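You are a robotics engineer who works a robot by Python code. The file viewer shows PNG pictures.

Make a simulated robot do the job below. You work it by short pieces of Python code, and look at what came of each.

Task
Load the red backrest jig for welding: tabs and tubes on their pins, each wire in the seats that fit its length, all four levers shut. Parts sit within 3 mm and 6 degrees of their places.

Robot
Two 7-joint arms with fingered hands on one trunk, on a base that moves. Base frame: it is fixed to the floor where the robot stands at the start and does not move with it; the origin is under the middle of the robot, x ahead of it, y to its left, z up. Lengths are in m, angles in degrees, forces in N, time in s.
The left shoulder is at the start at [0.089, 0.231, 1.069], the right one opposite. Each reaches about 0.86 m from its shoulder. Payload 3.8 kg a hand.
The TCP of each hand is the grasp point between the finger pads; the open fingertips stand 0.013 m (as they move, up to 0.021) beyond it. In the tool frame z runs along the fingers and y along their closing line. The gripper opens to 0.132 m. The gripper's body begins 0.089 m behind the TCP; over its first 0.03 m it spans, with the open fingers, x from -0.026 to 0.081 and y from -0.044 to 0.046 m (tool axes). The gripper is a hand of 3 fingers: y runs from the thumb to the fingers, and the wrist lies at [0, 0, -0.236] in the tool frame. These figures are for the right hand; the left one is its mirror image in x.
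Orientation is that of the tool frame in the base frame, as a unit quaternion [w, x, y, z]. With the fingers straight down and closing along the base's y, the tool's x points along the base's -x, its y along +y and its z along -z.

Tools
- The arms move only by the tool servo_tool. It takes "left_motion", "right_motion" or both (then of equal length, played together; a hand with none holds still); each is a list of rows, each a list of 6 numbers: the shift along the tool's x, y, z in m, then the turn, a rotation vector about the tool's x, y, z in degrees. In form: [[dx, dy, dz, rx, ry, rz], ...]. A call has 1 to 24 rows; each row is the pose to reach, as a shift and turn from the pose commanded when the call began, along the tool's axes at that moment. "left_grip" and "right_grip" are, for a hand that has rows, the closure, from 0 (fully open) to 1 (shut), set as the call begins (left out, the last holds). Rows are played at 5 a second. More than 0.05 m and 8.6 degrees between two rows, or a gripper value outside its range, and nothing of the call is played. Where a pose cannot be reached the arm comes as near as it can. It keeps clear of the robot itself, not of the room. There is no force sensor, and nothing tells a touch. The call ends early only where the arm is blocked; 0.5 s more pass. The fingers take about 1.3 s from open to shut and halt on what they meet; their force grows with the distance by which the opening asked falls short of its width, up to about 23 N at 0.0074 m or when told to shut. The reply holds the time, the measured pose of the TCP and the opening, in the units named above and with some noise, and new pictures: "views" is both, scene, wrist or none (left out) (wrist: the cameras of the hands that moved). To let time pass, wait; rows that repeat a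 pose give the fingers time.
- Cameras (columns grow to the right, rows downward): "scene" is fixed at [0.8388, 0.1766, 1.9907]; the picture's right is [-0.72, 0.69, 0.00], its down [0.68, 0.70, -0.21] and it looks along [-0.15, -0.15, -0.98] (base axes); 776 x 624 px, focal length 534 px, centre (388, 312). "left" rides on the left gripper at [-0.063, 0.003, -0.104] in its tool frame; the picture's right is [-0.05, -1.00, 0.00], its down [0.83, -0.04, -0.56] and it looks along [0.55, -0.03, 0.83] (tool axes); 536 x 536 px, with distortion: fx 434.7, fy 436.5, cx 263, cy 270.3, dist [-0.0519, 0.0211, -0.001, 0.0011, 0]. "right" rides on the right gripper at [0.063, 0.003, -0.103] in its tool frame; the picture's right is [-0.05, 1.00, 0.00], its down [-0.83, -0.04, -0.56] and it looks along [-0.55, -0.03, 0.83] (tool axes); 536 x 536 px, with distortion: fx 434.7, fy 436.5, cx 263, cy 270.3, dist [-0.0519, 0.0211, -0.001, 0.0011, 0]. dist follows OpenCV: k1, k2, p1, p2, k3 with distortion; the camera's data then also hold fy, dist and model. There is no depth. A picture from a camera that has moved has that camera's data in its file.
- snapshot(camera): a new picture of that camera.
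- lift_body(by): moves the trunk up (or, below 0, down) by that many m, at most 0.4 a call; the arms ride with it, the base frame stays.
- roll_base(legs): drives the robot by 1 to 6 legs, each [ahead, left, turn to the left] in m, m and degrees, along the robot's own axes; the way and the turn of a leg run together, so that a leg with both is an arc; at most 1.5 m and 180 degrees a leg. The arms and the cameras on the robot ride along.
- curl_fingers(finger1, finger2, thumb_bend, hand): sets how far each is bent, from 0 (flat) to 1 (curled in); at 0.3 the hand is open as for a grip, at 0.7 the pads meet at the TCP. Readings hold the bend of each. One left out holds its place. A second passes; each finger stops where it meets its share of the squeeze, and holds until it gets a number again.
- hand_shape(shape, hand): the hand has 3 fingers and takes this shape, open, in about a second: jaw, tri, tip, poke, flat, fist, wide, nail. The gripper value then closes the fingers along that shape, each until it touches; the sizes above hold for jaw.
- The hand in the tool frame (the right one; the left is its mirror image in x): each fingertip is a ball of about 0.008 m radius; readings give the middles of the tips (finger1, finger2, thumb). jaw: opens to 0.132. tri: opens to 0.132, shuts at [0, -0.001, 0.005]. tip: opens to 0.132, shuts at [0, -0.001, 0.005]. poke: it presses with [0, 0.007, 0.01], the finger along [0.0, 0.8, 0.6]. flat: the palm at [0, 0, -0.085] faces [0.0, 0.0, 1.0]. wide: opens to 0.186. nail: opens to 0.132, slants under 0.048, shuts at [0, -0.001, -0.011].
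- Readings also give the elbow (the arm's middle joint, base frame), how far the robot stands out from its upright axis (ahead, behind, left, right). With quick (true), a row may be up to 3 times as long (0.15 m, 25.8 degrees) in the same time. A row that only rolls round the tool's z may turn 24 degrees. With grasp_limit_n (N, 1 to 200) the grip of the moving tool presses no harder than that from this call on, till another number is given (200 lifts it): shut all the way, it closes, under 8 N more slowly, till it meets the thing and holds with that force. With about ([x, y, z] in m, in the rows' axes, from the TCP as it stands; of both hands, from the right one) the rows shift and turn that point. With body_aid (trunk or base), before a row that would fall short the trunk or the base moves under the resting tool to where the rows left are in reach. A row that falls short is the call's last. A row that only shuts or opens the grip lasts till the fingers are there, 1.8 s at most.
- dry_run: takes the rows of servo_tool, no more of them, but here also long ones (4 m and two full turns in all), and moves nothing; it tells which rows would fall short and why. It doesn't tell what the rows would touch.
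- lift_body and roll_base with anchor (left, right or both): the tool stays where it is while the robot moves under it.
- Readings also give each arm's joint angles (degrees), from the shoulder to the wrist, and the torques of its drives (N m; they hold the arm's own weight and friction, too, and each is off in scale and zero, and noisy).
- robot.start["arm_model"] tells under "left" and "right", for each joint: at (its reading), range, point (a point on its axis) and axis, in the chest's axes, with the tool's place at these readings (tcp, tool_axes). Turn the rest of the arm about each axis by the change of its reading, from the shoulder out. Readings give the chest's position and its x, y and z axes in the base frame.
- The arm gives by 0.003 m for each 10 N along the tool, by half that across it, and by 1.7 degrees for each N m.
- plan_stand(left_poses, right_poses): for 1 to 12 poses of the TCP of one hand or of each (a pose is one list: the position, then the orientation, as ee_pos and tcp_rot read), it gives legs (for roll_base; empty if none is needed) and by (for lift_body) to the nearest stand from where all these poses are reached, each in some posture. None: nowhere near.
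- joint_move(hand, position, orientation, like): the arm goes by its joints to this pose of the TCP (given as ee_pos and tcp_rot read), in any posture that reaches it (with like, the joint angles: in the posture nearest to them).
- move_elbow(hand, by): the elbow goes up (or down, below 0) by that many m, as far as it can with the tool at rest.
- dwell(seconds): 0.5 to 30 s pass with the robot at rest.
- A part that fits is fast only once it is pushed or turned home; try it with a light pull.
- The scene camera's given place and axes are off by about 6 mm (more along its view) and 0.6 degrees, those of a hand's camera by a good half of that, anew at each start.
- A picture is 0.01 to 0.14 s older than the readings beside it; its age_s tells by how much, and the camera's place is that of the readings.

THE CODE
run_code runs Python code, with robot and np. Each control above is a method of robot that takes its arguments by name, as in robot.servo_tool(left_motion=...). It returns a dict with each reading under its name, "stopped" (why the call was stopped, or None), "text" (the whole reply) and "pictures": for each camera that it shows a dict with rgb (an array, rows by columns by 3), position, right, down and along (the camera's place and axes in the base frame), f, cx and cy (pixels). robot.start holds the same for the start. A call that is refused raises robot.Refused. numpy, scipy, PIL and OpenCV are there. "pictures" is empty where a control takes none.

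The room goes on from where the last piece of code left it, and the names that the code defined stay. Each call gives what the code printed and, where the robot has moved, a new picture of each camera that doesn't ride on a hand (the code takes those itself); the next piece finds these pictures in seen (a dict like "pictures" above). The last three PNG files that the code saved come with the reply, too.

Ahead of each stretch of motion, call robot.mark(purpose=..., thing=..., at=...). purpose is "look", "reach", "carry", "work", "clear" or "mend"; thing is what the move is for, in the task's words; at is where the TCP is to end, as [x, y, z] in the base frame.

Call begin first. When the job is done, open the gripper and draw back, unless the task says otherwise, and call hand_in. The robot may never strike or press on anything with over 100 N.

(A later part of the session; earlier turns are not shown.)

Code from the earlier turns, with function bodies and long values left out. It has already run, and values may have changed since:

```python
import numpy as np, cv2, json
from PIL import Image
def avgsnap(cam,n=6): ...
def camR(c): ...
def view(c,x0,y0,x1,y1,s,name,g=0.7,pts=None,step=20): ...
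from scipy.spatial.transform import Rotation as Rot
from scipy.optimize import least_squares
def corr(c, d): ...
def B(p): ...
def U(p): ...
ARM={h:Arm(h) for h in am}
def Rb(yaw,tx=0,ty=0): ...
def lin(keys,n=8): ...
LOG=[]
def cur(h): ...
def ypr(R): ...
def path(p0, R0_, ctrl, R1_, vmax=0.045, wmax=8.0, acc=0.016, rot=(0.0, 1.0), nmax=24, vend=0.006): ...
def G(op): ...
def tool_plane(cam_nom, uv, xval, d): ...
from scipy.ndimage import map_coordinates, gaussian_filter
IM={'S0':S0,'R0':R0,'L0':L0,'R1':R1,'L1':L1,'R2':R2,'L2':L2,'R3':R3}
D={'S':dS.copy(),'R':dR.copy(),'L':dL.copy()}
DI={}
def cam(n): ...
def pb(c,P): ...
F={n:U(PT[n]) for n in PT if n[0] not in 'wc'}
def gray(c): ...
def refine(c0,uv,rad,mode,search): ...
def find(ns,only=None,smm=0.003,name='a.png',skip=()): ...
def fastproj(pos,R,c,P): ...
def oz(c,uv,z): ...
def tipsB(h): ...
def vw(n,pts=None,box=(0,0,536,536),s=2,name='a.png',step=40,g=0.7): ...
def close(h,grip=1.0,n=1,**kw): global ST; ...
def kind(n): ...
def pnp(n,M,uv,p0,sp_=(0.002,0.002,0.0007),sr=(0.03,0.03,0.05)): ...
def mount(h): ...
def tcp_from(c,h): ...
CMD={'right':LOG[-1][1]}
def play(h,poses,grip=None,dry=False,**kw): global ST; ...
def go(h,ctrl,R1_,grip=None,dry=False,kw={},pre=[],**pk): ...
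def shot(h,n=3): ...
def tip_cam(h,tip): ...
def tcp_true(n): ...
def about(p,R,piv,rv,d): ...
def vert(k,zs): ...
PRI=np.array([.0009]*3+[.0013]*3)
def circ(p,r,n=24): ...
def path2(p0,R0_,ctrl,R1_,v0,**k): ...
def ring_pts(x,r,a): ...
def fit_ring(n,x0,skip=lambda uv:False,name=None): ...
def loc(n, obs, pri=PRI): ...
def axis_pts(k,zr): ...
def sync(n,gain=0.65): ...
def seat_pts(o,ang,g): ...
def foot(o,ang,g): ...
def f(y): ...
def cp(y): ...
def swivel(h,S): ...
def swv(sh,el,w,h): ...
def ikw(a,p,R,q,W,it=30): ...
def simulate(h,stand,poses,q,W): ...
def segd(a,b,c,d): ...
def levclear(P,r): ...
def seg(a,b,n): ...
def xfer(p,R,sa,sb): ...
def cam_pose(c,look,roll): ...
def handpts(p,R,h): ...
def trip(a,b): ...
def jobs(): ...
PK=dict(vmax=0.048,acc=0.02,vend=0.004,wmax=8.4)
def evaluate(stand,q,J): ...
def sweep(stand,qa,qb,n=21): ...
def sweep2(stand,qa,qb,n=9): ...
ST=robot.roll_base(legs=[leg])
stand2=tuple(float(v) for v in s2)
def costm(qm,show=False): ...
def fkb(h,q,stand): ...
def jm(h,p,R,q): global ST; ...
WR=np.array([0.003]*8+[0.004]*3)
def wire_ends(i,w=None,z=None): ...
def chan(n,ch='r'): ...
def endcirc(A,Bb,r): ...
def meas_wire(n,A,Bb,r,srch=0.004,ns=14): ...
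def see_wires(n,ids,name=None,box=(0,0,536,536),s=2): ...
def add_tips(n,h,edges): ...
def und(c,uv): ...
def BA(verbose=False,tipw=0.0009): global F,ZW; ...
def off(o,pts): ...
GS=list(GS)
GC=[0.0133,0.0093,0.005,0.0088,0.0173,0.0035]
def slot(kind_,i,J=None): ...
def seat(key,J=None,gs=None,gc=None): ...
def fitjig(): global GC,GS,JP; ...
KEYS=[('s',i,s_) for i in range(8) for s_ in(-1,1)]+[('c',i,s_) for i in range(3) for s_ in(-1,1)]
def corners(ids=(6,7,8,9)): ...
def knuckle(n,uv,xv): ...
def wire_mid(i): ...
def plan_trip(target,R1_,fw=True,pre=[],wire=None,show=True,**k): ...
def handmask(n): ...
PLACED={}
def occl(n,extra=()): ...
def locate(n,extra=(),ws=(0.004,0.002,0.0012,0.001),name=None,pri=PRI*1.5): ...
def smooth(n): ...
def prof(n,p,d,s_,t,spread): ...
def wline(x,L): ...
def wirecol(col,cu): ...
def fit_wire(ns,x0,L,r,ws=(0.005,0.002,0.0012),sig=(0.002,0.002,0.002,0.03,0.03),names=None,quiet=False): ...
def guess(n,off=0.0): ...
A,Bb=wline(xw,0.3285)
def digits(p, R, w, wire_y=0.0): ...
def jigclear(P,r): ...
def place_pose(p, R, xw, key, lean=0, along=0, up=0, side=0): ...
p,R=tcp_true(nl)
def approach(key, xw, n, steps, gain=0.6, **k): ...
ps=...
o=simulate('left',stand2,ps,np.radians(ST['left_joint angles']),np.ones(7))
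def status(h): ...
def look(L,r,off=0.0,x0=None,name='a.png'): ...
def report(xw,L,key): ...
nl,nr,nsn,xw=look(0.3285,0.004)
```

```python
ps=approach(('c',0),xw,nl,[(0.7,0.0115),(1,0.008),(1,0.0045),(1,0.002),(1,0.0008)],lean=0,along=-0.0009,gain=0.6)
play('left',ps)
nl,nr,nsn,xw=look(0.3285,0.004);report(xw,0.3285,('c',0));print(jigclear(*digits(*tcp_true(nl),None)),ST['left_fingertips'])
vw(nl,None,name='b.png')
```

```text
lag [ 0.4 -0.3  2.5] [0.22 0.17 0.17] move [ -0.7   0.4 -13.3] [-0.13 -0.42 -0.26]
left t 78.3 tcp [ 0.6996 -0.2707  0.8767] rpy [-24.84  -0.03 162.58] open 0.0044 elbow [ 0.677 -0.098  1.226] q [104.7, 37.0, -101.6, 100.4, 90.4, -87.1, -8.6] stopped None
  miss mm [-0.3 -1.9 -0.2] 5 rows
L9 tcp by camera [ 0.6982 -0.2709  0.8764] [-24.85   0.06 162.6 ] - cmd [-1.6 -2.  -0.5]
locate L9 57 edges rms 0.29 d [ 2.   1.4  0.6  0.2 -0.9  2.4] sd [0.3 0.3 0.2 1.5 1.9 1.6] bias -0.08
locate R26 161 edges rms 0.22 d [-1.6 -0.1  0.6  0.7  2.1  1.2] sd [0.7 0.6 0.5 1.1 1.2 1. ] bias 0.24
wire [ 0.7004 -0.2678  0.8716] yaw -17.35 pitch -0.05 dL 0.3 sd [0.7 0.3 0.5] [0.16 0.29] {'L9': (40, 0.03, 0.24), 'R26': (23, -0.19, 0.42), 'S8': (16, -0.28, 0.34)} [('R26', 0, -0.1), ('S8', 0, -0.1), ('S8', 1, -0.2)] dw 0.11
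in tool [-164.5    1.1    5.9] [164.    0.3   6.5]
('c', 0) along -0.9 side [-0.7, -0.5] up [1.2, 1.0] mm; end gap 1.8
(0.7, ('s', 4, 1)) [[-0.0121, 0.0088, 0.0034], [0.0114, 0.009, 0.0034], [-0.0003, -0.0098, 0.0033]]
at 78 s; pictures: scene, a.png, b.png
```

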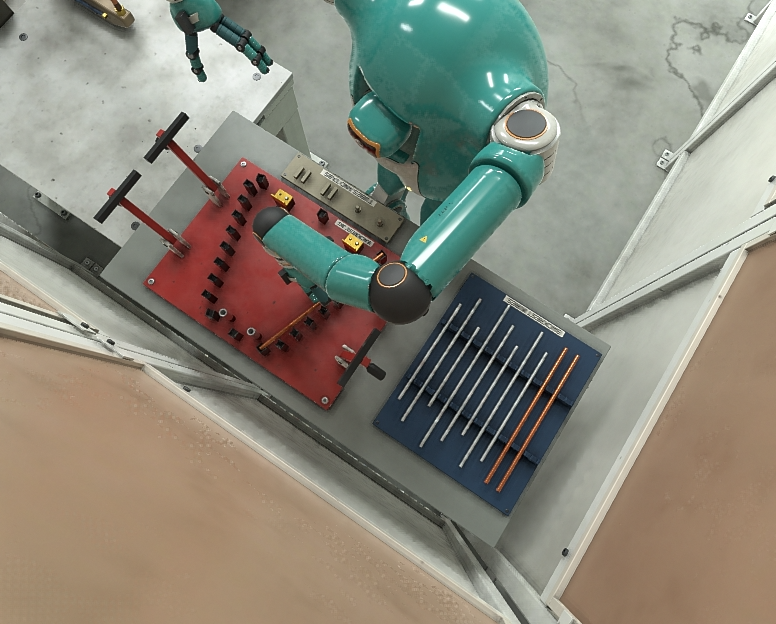

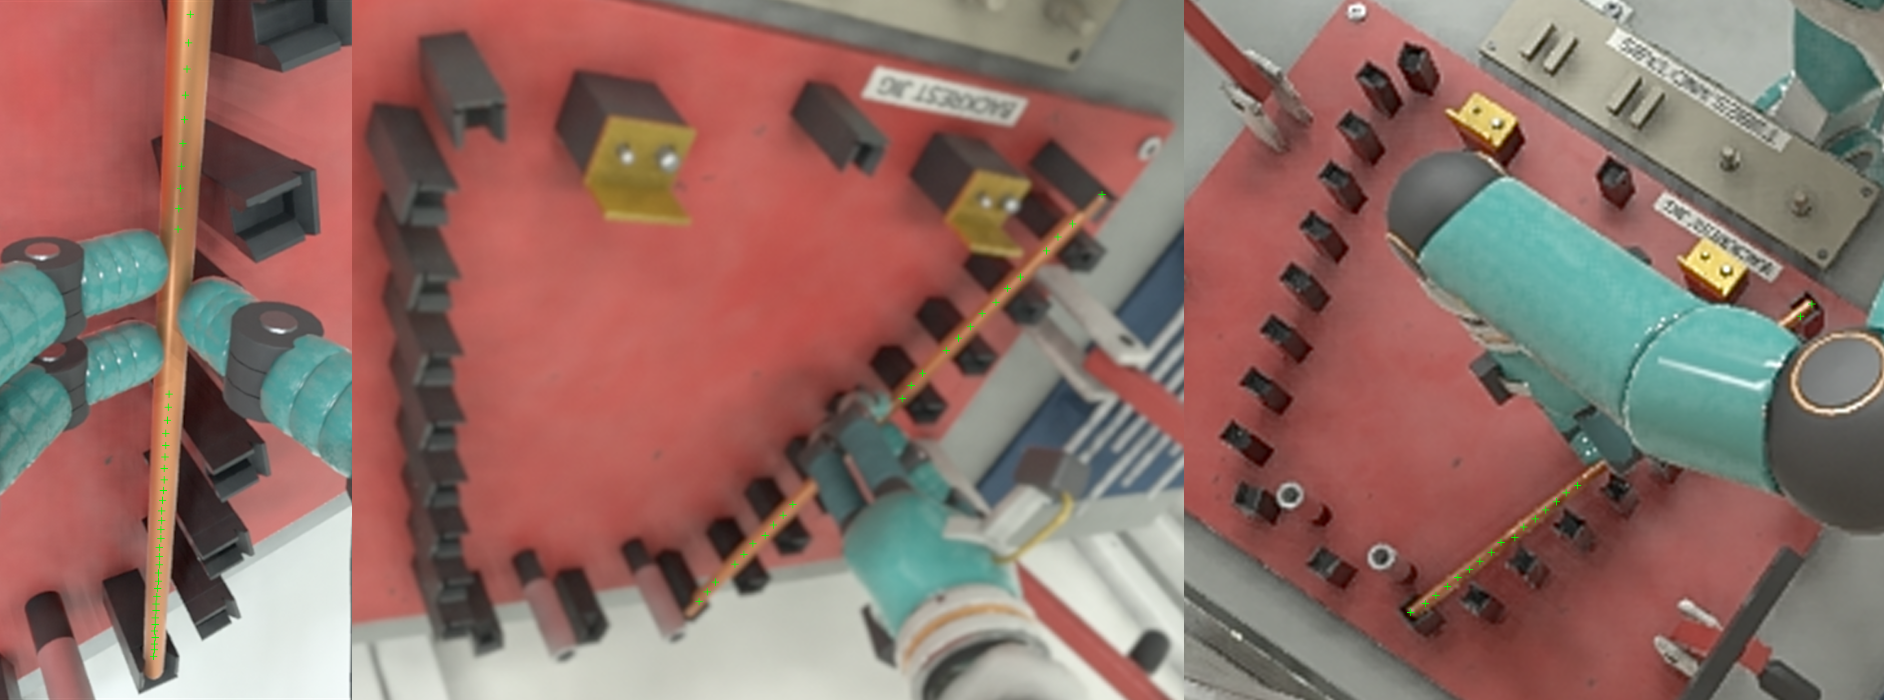

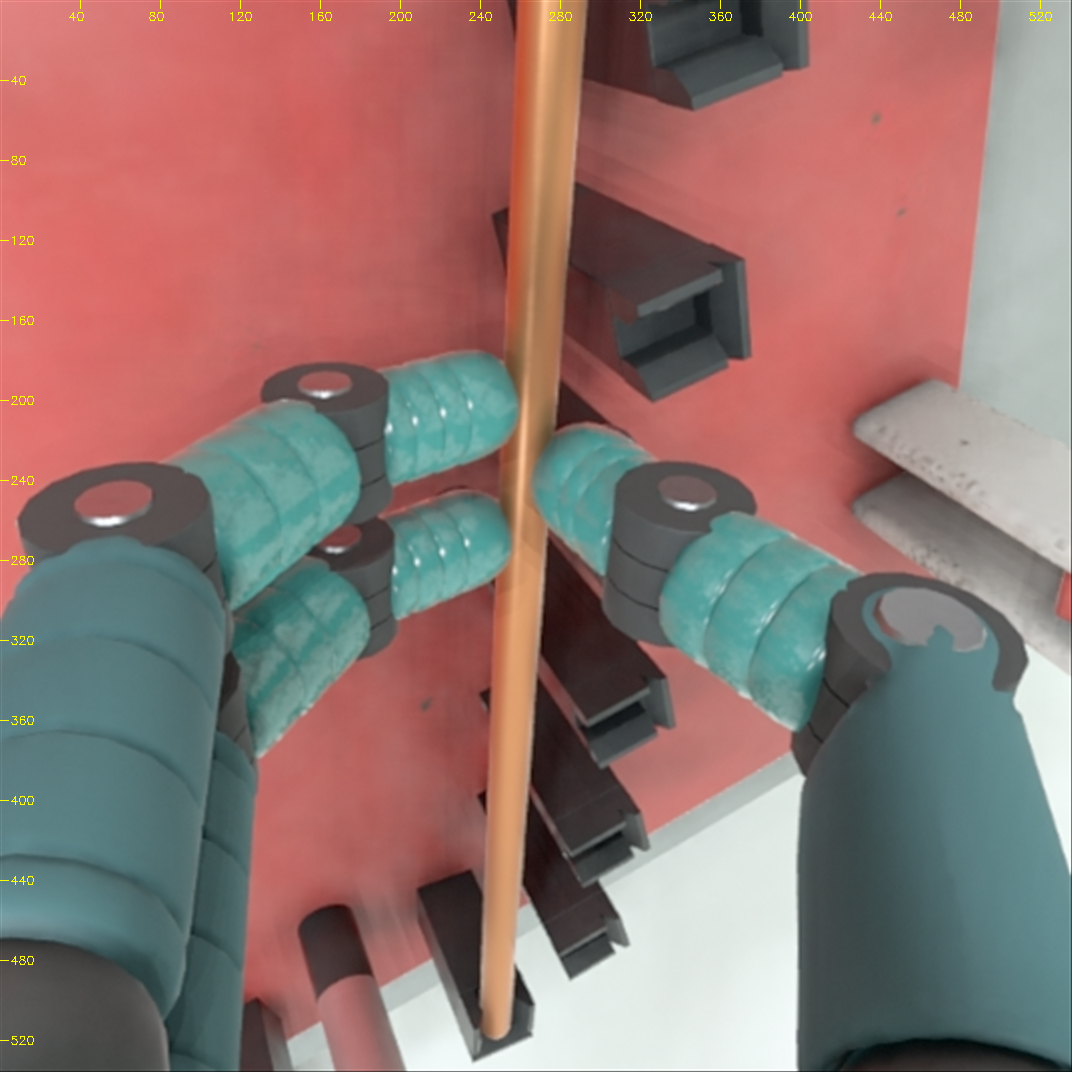

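```python
import inspect
print(xw, CMD['left'], ST['left_opening'], ST['left_fingertips'])
nl,nr,ns,xw=look(0.3285,0.004,x0=xw,name='a.png')
report(xw,0.3285,('c',0))
vw(nr,name='b.png')
vw(nl,name='c.png')
```

```text
[ 0.7004 -0.2678  0.8716 -0.3028 -0.0009] (array([ 0.6998, -0.2689,  0.8769]), array([[ 0.9538, -0.2703,  0.131 ],
       [-0.3003, -0.8642,  0.4037],
       [ 0.0041, -0.4244, -0.9055]])) 0.0044 [[-0.0121, 0.0088, 0.0034], [0.0114, 0.009, 0.0034], [-0.0003, -0.0098, 0.0033]]
L10 tcp by camera [ 0.6982 -0.2709  0.8764] [-24.85   0.06 162.6 ] - cmd [-1.6 -2.  -0.5]
locate L10 58 edges rms 0.3 d [ 2.   1.5  0.6  0.6 -0.8  2.5] sd [0.3 0.3 0.2 1.5 1.8 1.6] bias -0.14
locate R27 160 edges rms 0.22 d [-1.6 -0.1  0.6  0.6  2.1  1.1] sd [0.6 0.6 0.5 1.1 1.2 1. ] bias 0.24
wire [ 0.7004 -0.2677  0.8716] yaw -17.36 pitch -0.03 dL 0.3 sd [0.6 0.3 0.5] [0.16 0.29] {'L10': (40, 0.0, 0.23), 'R27': (23, -0.27, 0.41), 'S9': (16, -0.27, 0.27)} [('R27', 0, -0.0), ('S9', 0, -0.1), ('S9', 1, -0.2)] dw 0.11
in tool [-164.6    1.1    6.1] [163.9   0.3   6.4]
('c', 0) along -1.0 side [-0.6, -0.5] up [1.1, 1.0] mm; end gap 1.8
at 78 s; pictures: a.png, b.png, c.png
```

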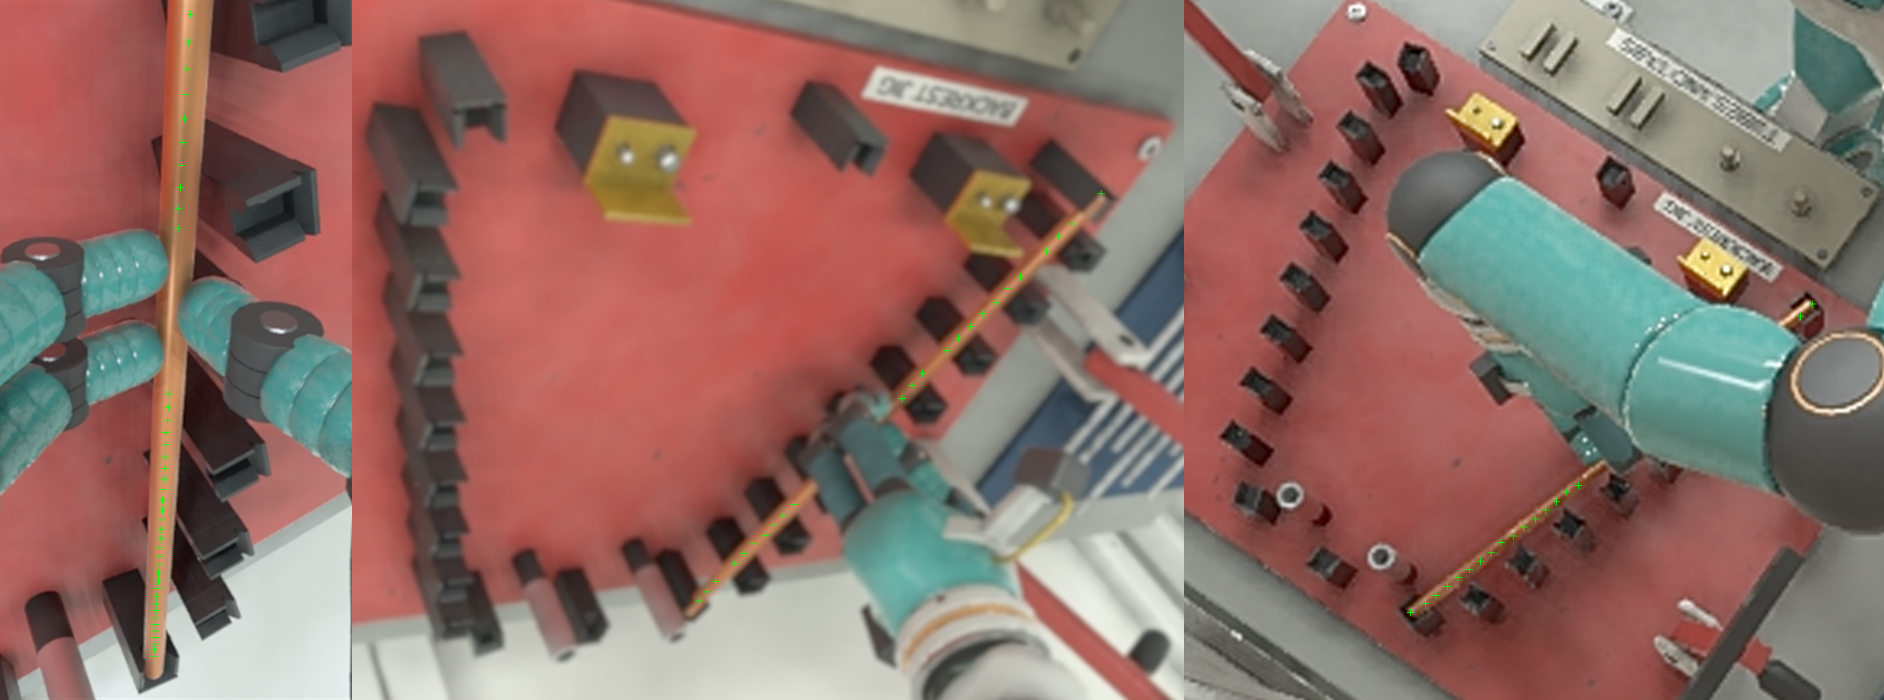

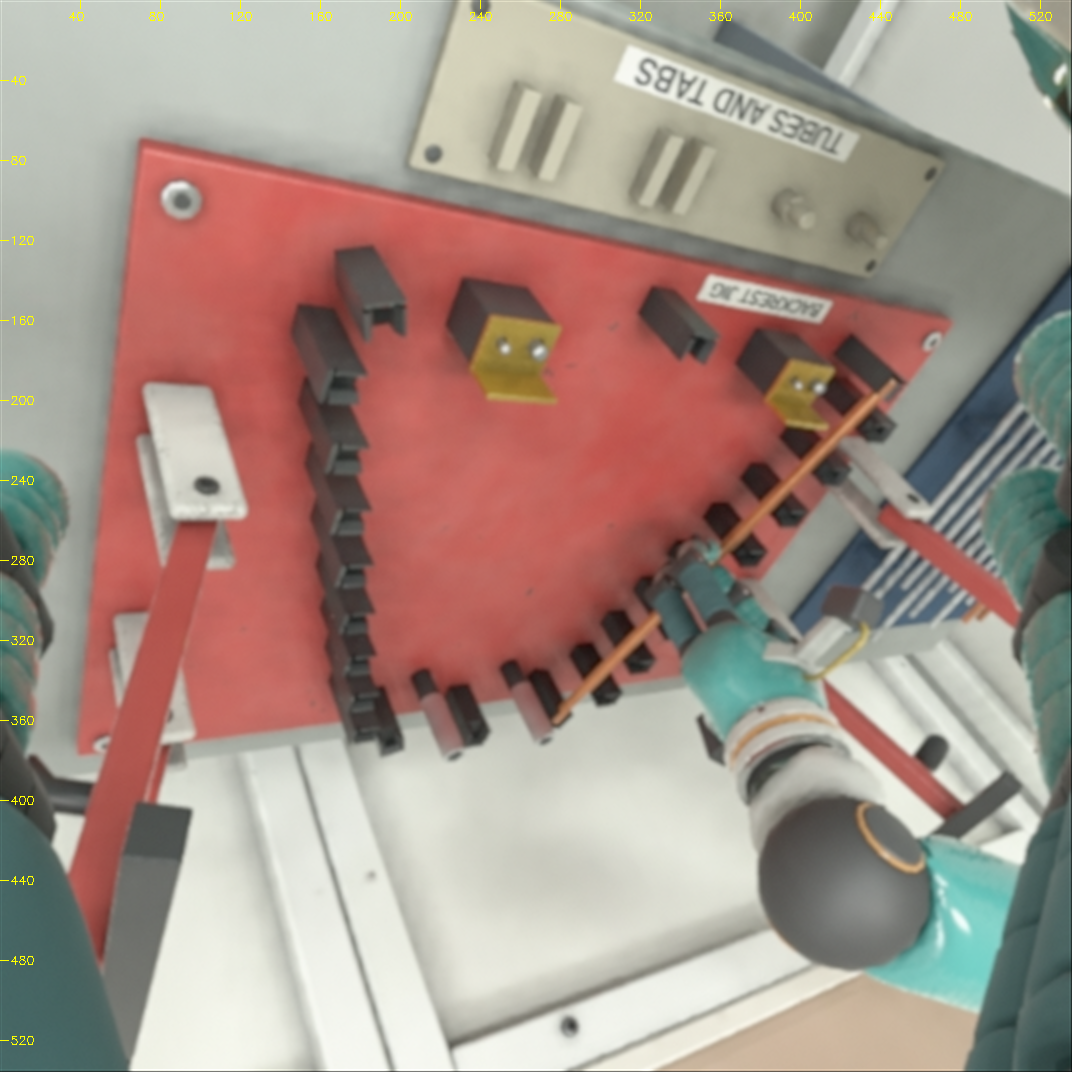

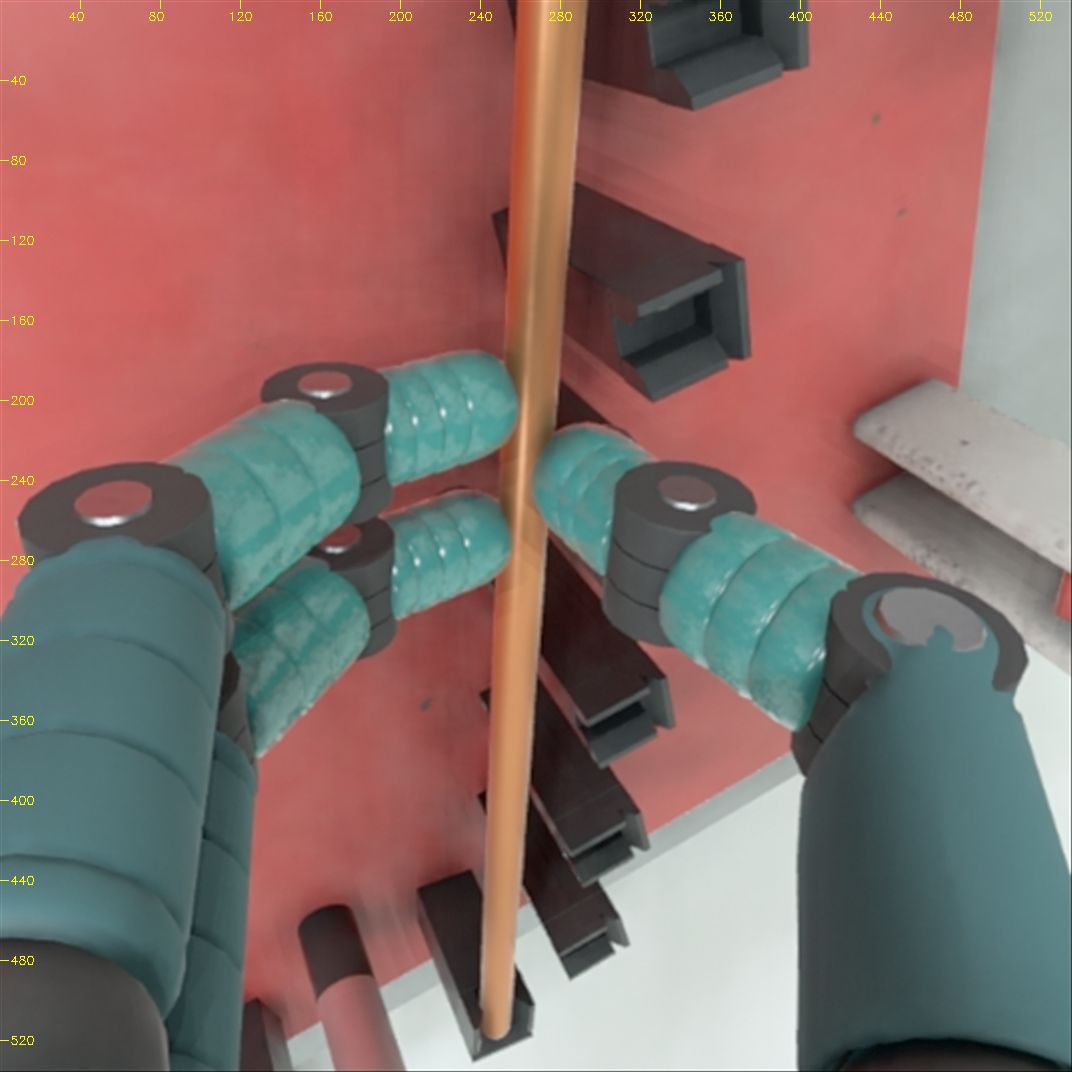

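```python
print(np.degrees(ARM['left'].lim).round(0))
p0,R0_=CMD['left']
pre=[(p0-R0_[:,2]*d,R0_) for d in(0.005,0.018)]
def ang_path(p0,R0_,ctrl,R1_,turn,**k):
    # like path, but the yaw turns by 'turn' degrees about the vertical, whichever way is asked
    return path(p0,R0_,ctrl,R1_,**k)
for yaw in(180,0.01):
    tgt=wire_mid(9)+[0,-0.002,0.0047+0.018]
    ps=pre+path(pre[-1][0],R0_,trip(pre[-1][0],tgt),Rb(yaw),rot=(0.1,0.85),**PK)
    o=simulate('left',stand2,ps,np.radians(ST['left_joint angles']),np.ones(7))
    print(yaw,len(ps),'err',max(x[2] for x in o))
    for x in o[::3]+[o[-1]]: print('  ',x[0].round(0),x[1].round(3))
    w=wire_mid(9)+[0,-0.002,0]
    for op in(0.0135,0.012):
        P,r=digits(w+[0,0,0.0047],Rb(yaw),op)
        print('  open',op,'to idx8',((np.hypot(P[:,1]-wire_mid(8)[1],P[:,2]-wire_mid(8)[2])-r-0.004).min()*1000).round(1))
```

```text
[[ -66.  170.]
 [ -23.  147.]
 [-147.  147.]
 [   2.  144.]
 [-164.  164.]
 [-115.  115.]
 [-172.  172.]]
180 23 err 0.0002742231938912544
   [ 105.   37. -101.  101.   91.  -88.   -8.] [ 0.677 -0.099  1.229]
   [111.  40. -98. 103.  96. -92. -10.] [ 0.671 -0.093  1.264]
   [ 122.   47.  -90.  101.  109. -102.  -15.] [ 0.647 -0.064  1.336]
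   [ 123.   72.  -87.  113.  112. -104.  -22.] [0.607 0.068 1.345]
   [ 119.   99.  -88.  118.  109. -103.  -38.] [0.516 0.186 1.309]
   [113. 119. -93. 114. 104. -96. -61.] [0.419 0.236 1.276]
   [ 106.  127. -108.  105.  102.  -79.  -79.] [0.374 0.244 1.266]
   [ 102.  122. -123.  100.  103.  -60.  -85.] [0.398 0.242 1.265]
   [ 101.  121. -125.  100.  103.  -58.  -85.] [0.404 0.242 1.265]
  open 0.0135 to idx8 -2.4
  open 0.012 to idx8 -1.8
0.01 29 err 0.18955624134914126
   [ 105.   37. -101.  101.   91.  -88.   -8.] [ 0.677 -0.099  1.229]
   [111.  40. -98. 103.  96. -92. -10.] [ 0.671 -0.093  1.265]
   [ 122.   47.  -90.  104.  105. -102.  -31.] [ 0.648 -0.065  1.334]
   [ 123.   64.  -84.  115.  105. -104.  -60.] [0.625 0.025 1.347]
   [ 119.   83.  -80.  125.  103. -101.  -95.] [0.578 0.123 1.328]
   [ 114.  101.  -78.  127.  104.  -97. -135.] [0.507 0.193 1.304]
   [ 170.  117. -138.  124.   99.  -99. -172.] [0.453 0.229 1.263]
   [ 123.  114. -102.  140.   93.  -93. -172.] [0.45  0.226 1.281]
   [   0.  143.  -44.  103.  -25.   45. -110.] [0.455 0.128 1.407]
   [ -13.  131.  -37.   99.  -32.   36. -108.] [0.479 0.172 1.348]
   [ -15.  129.  -35.   98.  -34.   36. -106.] [0.481 0.176 1.34 ]
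  open 0.0135 to idx8 -1.1
  open 0.012 to idx8 -0.4
at 78 s; pictures: none, as the robot has not moved
```

```python
def pick_pose(w,lean=0,side=0,dz=0.0047,yaw=180,off=0.0):
    # lean>0: wrist toward +v
    R=Rot.from_euler('x',-lean,degrees=True).as_matrix()@Rb(yaw)
    return np.array(w)+[off,side,0]-R[:,2]*dz,R
w=wire_mid(9)+[0,-0.002,0]
def rackclear(P,r,ids): return {i:round(float((np.hypot(P[:,1]-wire_mid(i)[1],P[:,2]-wire_mid(i)[2])-r-WR[i]).min()*1000),1) for i in ids}
for lean in(0,6,10,14):
    for side in(0.001,0.0018):
        p,R=pick_pose(w,lean,side,0.0052)
        P,r=digits(p,R,0.0135)
        print(lean,side,rackclear(P,r,[8]),'self',((np.hypot(P[:,1]-w[1],P[:,2]-w[2])-r-0.004).min()*1000).round(1),'lowest',(P[:,2]-r).min().round(4),'wrist v',(p-R[:,2]*0.236)[1].round(3))
    tgt=p-R[:,2]*0.018
    try: ps=plan_trip(tgt,R,fw=False,pre=pre)
    except AssertionError as e: print(e)
print({k:v for k,v in F.items()})
```

```text
0 0.001 {8: -1.3} self 1.6 lowest 0.846 wrist v 0.248
0 0.0018 {8: -0.7} self 0.8 lowest 0.846 wrist v 0.249
23 rows err 0.0003 arm 0.078 hand 0.032 wire 1 wall 0.058 marg 9 step 0.0472 end q [ 101.  121. -125.   99.  103.  -58.  -85.]
6 0.001 {8: 0.8} self 1.6 lowest 0.8451 wrist v 0.273
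6 0.0018 {8: 1.4} self 0.8 lowest 0.8451 wrist v 0.274
23 rows err 0.0002 arm 0.078 hand 0.032 wire 1 wall 0.058 marg 10 step 0.0472 end q [ 102.  121. -127.   94.  114.  -58.  -95.]
10 0.001 {8: 1.8} self 1.6 lowest 0.844 wrist v 0.29
10 0.0018 {8: 2.5} self 0.8 lowest 0.844 wrist v 0.291
23 rows err 0.0002 arm 0.078 hand 0.033 wire 1 wall 0.058 marg 10 step 0.0473 end q [ 102.  120. -129.   90.  121.  -59. -102.]
14 0.001 {8: 2.8} self 1.6 lowest 0.8429 wrist v 0.306
14 0.0018 {8: 3.5} self 0.9 lowest 0.8429 wrist v 0.307
23 rows err 0.0002 arm 0.078 hand 0.033 wire 1 wall 0.058 marg 10 step 0.0474 end q [ 102.  119. -132.   86.  129.  -60. -109.]
{'blkL_big': array([ 0.5545, -0.2789,  0.8743]), 'blkL_sm': array([ 0.5544, -0.297 ,  0.8748]), 'blkR_big': array([ 0.5546, -0.4689,  0.8743]), 'blkR_sm': array([ 0.5546, -0.4869,  0.8749]), 'jig_fr': array([ 0.8714, -0.6167,  0.8362]), 'jig_nl': array([ 0.5315, -0.1481,  0.8362]), 'pinL': array([ 0.8391, -0.3472,  0.8802]), 'pinR': array([ 0.8392, -0.4187,  0.8802]), 'rack_nl': array([0.4639, 0.2877, 0.8303]), 'rack_nr': array([ 0.4641, -0.0301,  0.8303]), 'tabA_big': array([ 0.4696, -0.4145,  0.8438]), 'tabA_sm': array([ 0.4696, -0.4325,  0.8439]), 'tabB_big': array([ 0.4631, -0.4658,  0.8438]), 'tray_fl': array([ 0.4966, -0.2406,  0.8294]), 'tray_nl': array([ 0.4407, -0.2407,  0.8294]), 'tube1': array([ 0.4766, -0.2728,  0.8835]), 'tube2': array([ 0.4765, -0.3329,  0.8835]), 'jig_nr': array([ 0.5318, -0.6175,  0.836 ]), 'jig_fl': array([ 0.8711, -0.1477,  0.8362]), 'tray_nr': array([ 0.4411, -0.5245,  0.8295]), 'tray_fr': array([ 0.4968, -0.5245,  0.8294]), 'rack_fr': array([ 0.8457, -0.031 ,  0.8303]), 'rack_fl': array([0.8479, 0.2891, 0.8303]), 'tabB_sm': array([ 0.463 , -0.4839,  0.8438]), 'sp1': array([ 0.7589, -0.3633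,  0.8328]), 'sp2': array([ 0.8439, -0.5766,  0.8328]), 'sp3': array([ 0.8298, -0.202 ,  0.8328]), 'sp4': array([ 0.5581, -0.4006,  0.8328]), 'bR1': array([ 0.5445, -0.4603,  0.866 ]), 'bR2': array([ 0.5697, -0.4603,  0.866 ]), 'bL1': array([ 0.5441, -0.27  ,  0.866 ]), 'bL2': array([ 0.5693, -0.2699,  0.866 ]), 'sp5': array([ 0.8098, -0.3985,  0.8328])}
at 78 s; pictures: none, as the robot has not moved
```

```python
p,R=tcp_true(nl)
for op in(None,0.007,0.008,0.009,0.0105,0.0135):
    P,r=digits(p,R,op);A,Bb=wline(xw,0.3285);e=Bb-A;t=((P-A)@e/(e@e));dw=np.linalg.norm(P-A-t[:,None]*e,axis=1)-r-0.004
    print(op,jigclear(P,r),[jigclear(*digits(p-R[:,2]*d,R,op))[0] for d in(0.003,0.006,0.012)],'wire: fingers',(dw[:24].min()*1000).round(1),'thumb',(dw[24:].min()*1000).round(1))
for h_,ps_,s_ in LOG[-9:]: print(h_,s_['clock'],s_[h_+'_opening'],s_[h_+'_fingertips'])
```

```text
None (0.7, ('s', 4, 1)) [1.2, 1.7, 4.7] wire: fingers -3.8 thumb -1.4
0.007 (0.0, ('s', 4, 1)) [0.4, 1.1, 4.4] wire: fingers -1.3 thumb 1.2
0.008 (-0.1, ('s', 4, 1)) [0.3, 1.0, 4.4] wire: fingers -0.8 thumb 1.7
0.009 (-0.2, ('s', 4, 1)) [0.1, 1.0, 4.4] wire: fingers -0.3 thumb 2.2
0.0105 (-0.4, ('s', 4, 1)) [-0.1, 0.9, 4.4] wire: fingers 0.4 thumb 3.0
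0.0135 (-0.9, ('s', 4, 1)) [-0.4, 0.7, 4.6] wire: fingers 1.9 thumb 4.4
right 42.1 0.0305 [[0.012, 0.0223, 0.0052], [-0.0117, 0.0234, 0.0048], [0.0004, -0.0243, 0.0048]]
right 47.7 0.0085 [[0.013, 0.0101, 0.0044], [-0.0123, 0.0099, 0.0037], [-0.0002, -0.0106, 0.0031]]
right 49.9 0.0086 [[0.0119, 0.009, 0.0043], [-0.0121, 0.0086, 0.0041], [-0.0002, -0.0106, 0.0031]]
right 56.4 0.1312 [[0.0118, 0.0734, 0.0046], [-0.0123, 0.0735, 0.0053], [-0.0008, -0.0759, 0.0043]]
left 67.6 0.0236 [[-0.0125, 0.0162, 0.0043], [0.0122, 0.0162, 0.005], [0.0007, -0.0255, 0.0041]]
left 69.1 0.0137 [[-0.0121, 0.014, 0.0047], [0.0115, 0.014, 0.0042], [0.0, -0.0157, 0.0045]]
left 75.6 0.0048 [[-0.0121, 0.0088, 0.0034], [0.0114, 0.009, 0.0034], [-0.0003, -0.0098, 0.0033]]
left 77.0 0.0047 [[-0.0121, 0.0088, 0.0034], [0.0114, 0.009, 0.0034], [-0.0003, -0.0098, 0.0033]]
left 78.3 0.0044 [[-0.0121, 0.0088, 0.0034], [0.0114, 0.009, 0.0034], [-0.0003, -0.0098, 0.0033]]
at 78 s; pictures: none, as the robot has not moved
```

```python
def fl(p): return [float(x) for x in B(np.array(p))]
p0,R0_=CMD['left']
robot.mark(purpose='clear',thing='copper wire in the left seats',at=fl(p0-R0_[:,2]*0.02))
close('left',G(0.013),1)
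n_=shot('left');vw(n_,name='a.png',s=1.5)
print(ST['left_fingertips'])
```

```text
left t 79.3 tcp [ 0.6993 -0.2709  0.8766] rpy [-24.84  -0.03 162.58] open 0.0106 elbow [ 0.677 -0.098  1.226] q [104.6, 37.0, -101.6, 100.4, 90.4, -87.1, -8.6] stopped None
 tips [[-0.0118, 0.0125, 0.0046], [0.0119, 0.0121, 0.0052], [0.0002, -0.0139, 0.0045]]
L11 tcp by camera [ 0.698  -0.2712  0.8764] [-24.85   0.04 162.61] - cmd [-1.8 -2.3 -0.5]
[[-0.0118, 0.0125, 0.0046], [0.0119, 0.0121, 0.0052], [0.0002, -0.0139, 0.0045]]
at 79 s; pictures: scene, a.png
```

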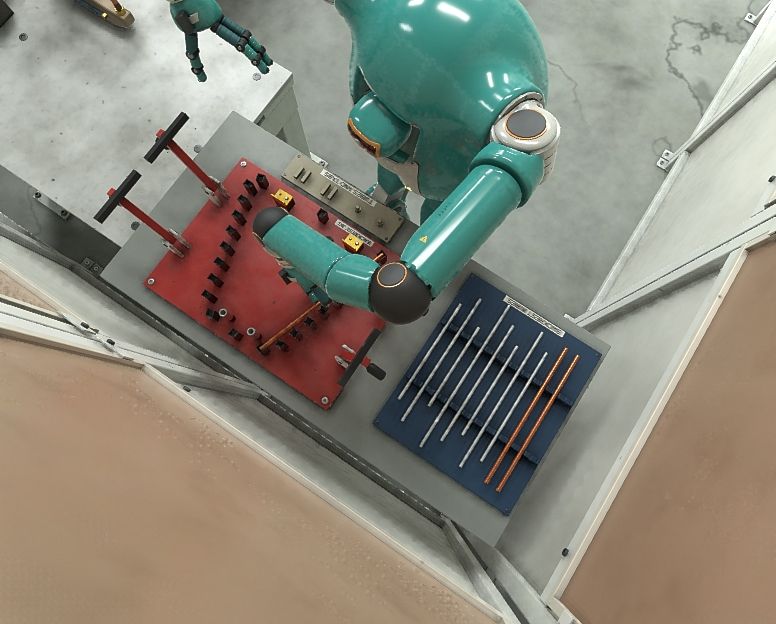

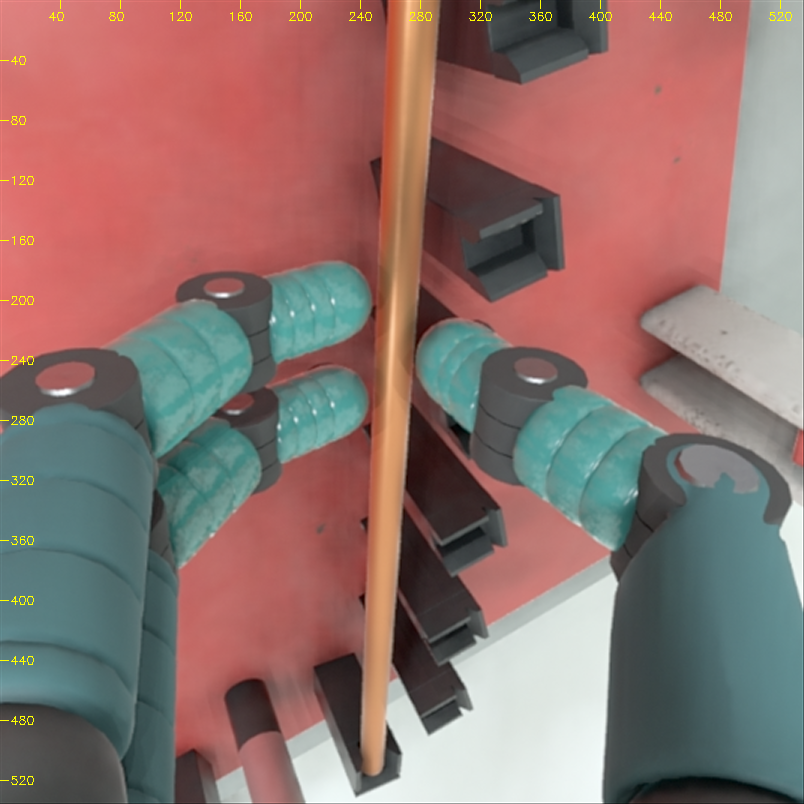

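```python
nl,nr,ns,xw=look(0.3285,0.004,x0=xw,name=None);report(xw,0.3285,('c',0))
PLACED[('c',0)]=(*wline(xw,0.3285),0.004)
p0,R0_=CMD['left']
pre=[(p0-R0_[:,2]*d,R0_) for d in(0.005,0.018)]
w=wire_mid(9)+[0,-0.002,0]
p,R=pick_pose(w,7,0.001,0.005);tgt=p-R[:,2]*0.018
ps=plan_trip(tgt,R,fw=False,pre=pre)
robot.mark(purpose='reach',thing='second copper wire',at=fl(p))
play('left',ps)
n_=shot('left');vw(n_,[*wire_ends(9),*wire_ends(8),wire_mid(9),wire_mid(8)],name='a.png')
```

```text
L12 tcp by camera [ 0.698  -0.2712  0.8764] [-24.85   0.04 162.61] - cmd [-1.8 -2.3 -0.5]
locate L12 55 edges rms 0.24 d [ 2.1  1.4  0.6  0.5 -0.9  2.3] sd [0.3 0.3 0.2 1.5 1.8 1.6] bias -0.11
locate R28 156 edges rms 0.22 d [-1.4 -0.1  0.5  0.8  1.8  1. ] sd [0.6 0.6 0.5 1.1 1.2 1. ] bias 0.24
wire [ 0.701  -0.2679  0.8708] yaw -17.24 pitch -0.21 dL 0.3 sd [0.9 0.3 0.5] [0.12 0.21] {'L12': (49, -0.01, 0.25), 'R28': (25, -0.19, 0.6), 'S10': (16, -0.32, 0.28)} [('L12', 1, -0.1), ('S10', 0, -0.2), ('S10', 1, -0.1)] dw 0.23
in tool [-163.8    1.2    6.3] [164.7   0.2   7.7]
('c', 0) along -0.3 side [-0.9, -0.1] up [0.9, -0.3] mm; end gap 1.8
23 rows err 0.0002 arm 0.078 hand 0.033 wire 1 wall 0.058 marg 10 step 0.0472 end q [ 102.  121. -128.   93.  116.  -58.  -97.]
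left t 84.4 tcp [0.6595 0.2494 0.8741] rpy [   7.24   -0.22 -179.97] open 0.0138 elbow [0.408 0.241 1.265] q [101.0, 120.5, -127.4, 93.2, 116.1, -57.6, -96.8] stopped None
  miss mm [-1.7 -1.4 -2.3] 23 rows
L13 tcp by camera [0.6588 0.2497 0.8737] [   7.2    -0.18 -179.84] - cmd [-2.4 -1.  -2.6]
at 84 s; pictures: scene, a.png
```

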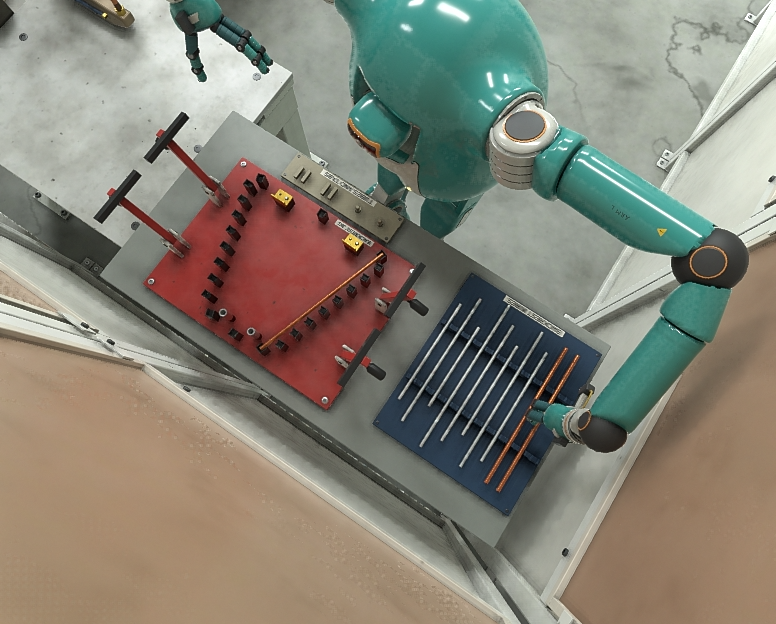

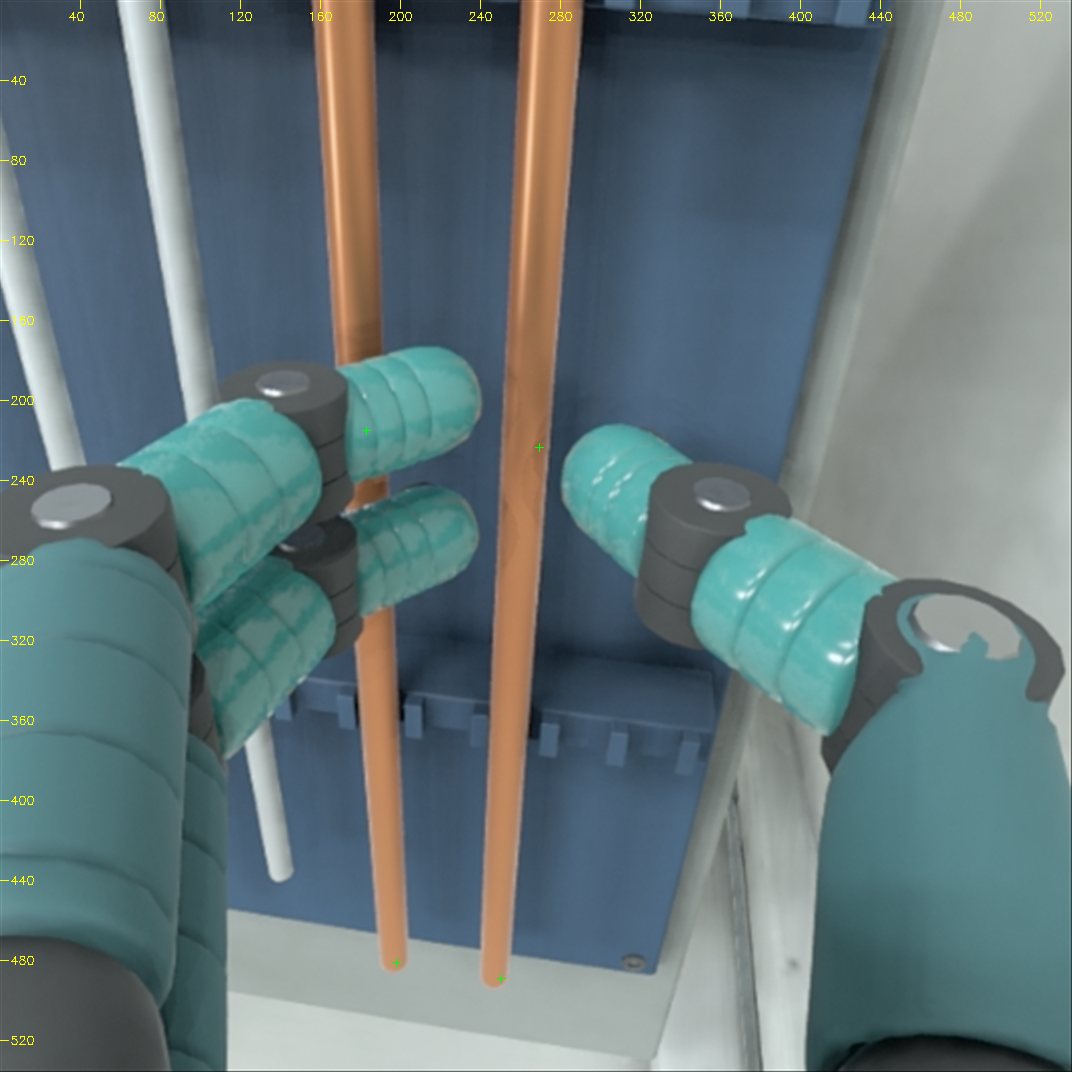

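```python
print(PRI)
def rack_look(i,known,n=None,name=None):
    n=n or shot('left');m=handmask(n);base=corr(IM[n],D['L']);DI[n]=np.zeros(6);ids=[i]+list(known);x=np.zeros(6+3*len(ids))
    def ends(j,x):
        k=6+3*ids.index(j);A,Bb=wire_ends(j);return A+[x[k+2],x[k],0],Bb+[x[k+2],x[k+1],0]
    for srch in(0.005,0.003):
        OB={}
        for j in ids:
            cl,en=meas_wire(n,*ends(j,x),WR[j],srch=srch,ns=24)
            cl=np.array([p for p in cl if not m[int(p[1]),max(0,int(p[0])-14):int(p[0])+15].any()]).reshape(-1,2);en=[e for e in en if not m[int(e[1][1]),int(e[1][0])]]
            if len(cl)>2: OB[j]=(cl,und(base,cl),en)
        def f(x,det=False):
            c=corr(base,x[:6]);Rc_=camR(c);r_={};re=[]
            for j,(cl,d,en) in OB.items():
                A,Bb=ends(j,x);l=np.cross(Rc_@(B(A)-c['position']),Rc_@(B(Bb)-c['position']));l/=np.hypot(l[0],l[1]);r_[j]=d@l*c['f']
                for e,uv in en:
                    E,O=((A,Bb),(Bb,A))[e];q=pb(c,np.r_[[E,E+(O-E)*0.02],endcirc(E,O,WR[j])]);t=q[0]-q[1];t/=np.linalg.norm(t);re.append(((q[2:]-uv)@t).max())
            if det: return r_,re
            return np.r_[np.concatenate([v/0.5*np.sqrt(min(1,6/len(v))) for v in r_.values()]),np.array(re)/0.6,x[:6]/(PRI*1.2),x[6:9]/[0.002,0.002,0.001],x[9:]/0.0004]
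        x=least_squares(f,x,x_scale=0.001,loss='soft_l1').x;DI[n]=x[:6].copy()
    r_,re=f(x,True);A,Bb=ends(i,x);p,R=tcp_true(n)
    print(n,'cam d',(x[:6]*1000).round(1),'wire d',(x[6:9]*1000).round(1),'others',(x[9:]*1000).round(1),{j:(len(v),float(v.std().round(2))) for j,v in r_.items()},np.round(re,1))
    print(' wire in tool',(R.T@(A-p)*1000).round(1),(R.T@(Bb-p)*1000).round(1))
    if name: view(cam(n),0,0,536,536,1.5,name,pts=np.concatenate([o[0] for o in OB.values()]+[np.array([e[1] for e in o[2]]).reshape(-1,2) for o in OB.values()]),step=40)
    return n,A,Bb
n_,A_,B_=rack_look(9,[8,7,6],n_,'a.png')
```

```text
[0.0009 0.0009 0.0009 0.0013 0.0013 0.0013]
Traceback (most recent call last):
  File "code95", line 26, in <module>
    n_,A_,B_=rack_look(9,[8,7,6],n_,'a.png')
             ~~~~~~~~~^^^^^^^^^^^^^^^^^^^^^^
  File "code95", line 20, in rack_look
    x=least_squares(f,x,x_scale=0.001,loss='soft_l1').x;DI[n]=x[:6].copy()
      ~~~~~~~~~~~~~^^^^^^^^^^^^^^^^^^^^^^^^^^^^^^^^^^
  File "code95", line 19, in f
    return np.r_[np.concatenate([v/0.5*np.sqrt(min(1,6/len(v))) for v in r_.values()]),np.array(re)/0.6,x[:6]/(PRI*1.2),x[6:9]/[0.002,0.002,0.001],x[9:]/0.0004]
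                 ~~~~~~~~~~~~~~^^^^^^^^^^^^^^^^^^^^^^^^^^^^^^^^^^^^^^^^^^^^^^^^^^^^^^^
ValueError: need at least one array to concatenate
at 84 s; pictures: none, as the robot has not moved
```

```python
for j in(9,8,7):
    cl,en=meas_wire(n_,*wire_ends(j),WR[j],srch=0.005,ns=24);print(j,len(cl),en)
g=chan(n_,'r');print(g[100,130:300:4].round(2))
```

```text
9 24 []
8 24 []
7 24 [(1, array([140.75  , 439.9793]))]
[0.02 0.02 0.02 0.02 0.02 0.02 0.02 0.02 0.1  0.39 0.5  0.23 0.21 0.25 0.15 0.03 0.01 0.01 0.01 0.01 0.01 0.01 0.01 0.01 0.01 0.01 0.01 0.01 0.01
 0.01 0.02 0.02 0.19 0.64 0.33 0.22 0.29 0.35 0.27 0.01 0.01 0.01 0.01]
at 84 s; pictures: none, as the robot has not moved
```

```python
def handmask(n):
    c=IM[n]
    if 'hm2' not in c:
        a=c['avg'];m=((a[...,1]>a[...,0]*1.12+6)&(a[...,1]>0.86*a[...,2])).astype(np.uint8);m=cv2.morphologyEx(m,cv2.MORPH_OPEN,np.ones((3,3),np.uint8))
        c['hm2']=cv2.dilate(m,np.ones((7,7),np.uint8))>0
    return c['hm2']
a=IM[n_]['avg'];print(a[100,230],a[300,50],a[200,220],a[400,480],a[250,300],a[300,300])
n_,A_,B_=rack_look(9,[8,7,6],n_,'a.png')
Image.fromarray((handmask(n_)*255).astype(np.uint8)).save('b.png')
```

```text
[35.3333 49.3333 65.    ] [53.6667 93.6667 97.    ] [ 69.     142.3333 135.3333] [ 59. 105. 110.] [ 65.     154.6667 151.3333] [32.6667 49.     66.3333]
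L13 cam d [ 1.1  0.5 -1.  -0.4 -0.5  0.6] wire d [-1.3 -1.3  0. ] others [-0.2 -0.1  0.  -0.2  0.   0.   0.2  0.3 -0. ] {9: (24, 0.12), 8: (24, 0.58), 7: (20, 0.37), 6: (5, 0.56)} [-0.]
 wire in tool [-161.3    0.2   21.9] [166.6   0.9  21.1]
at 84 s; pictures: a.png, b.png
```

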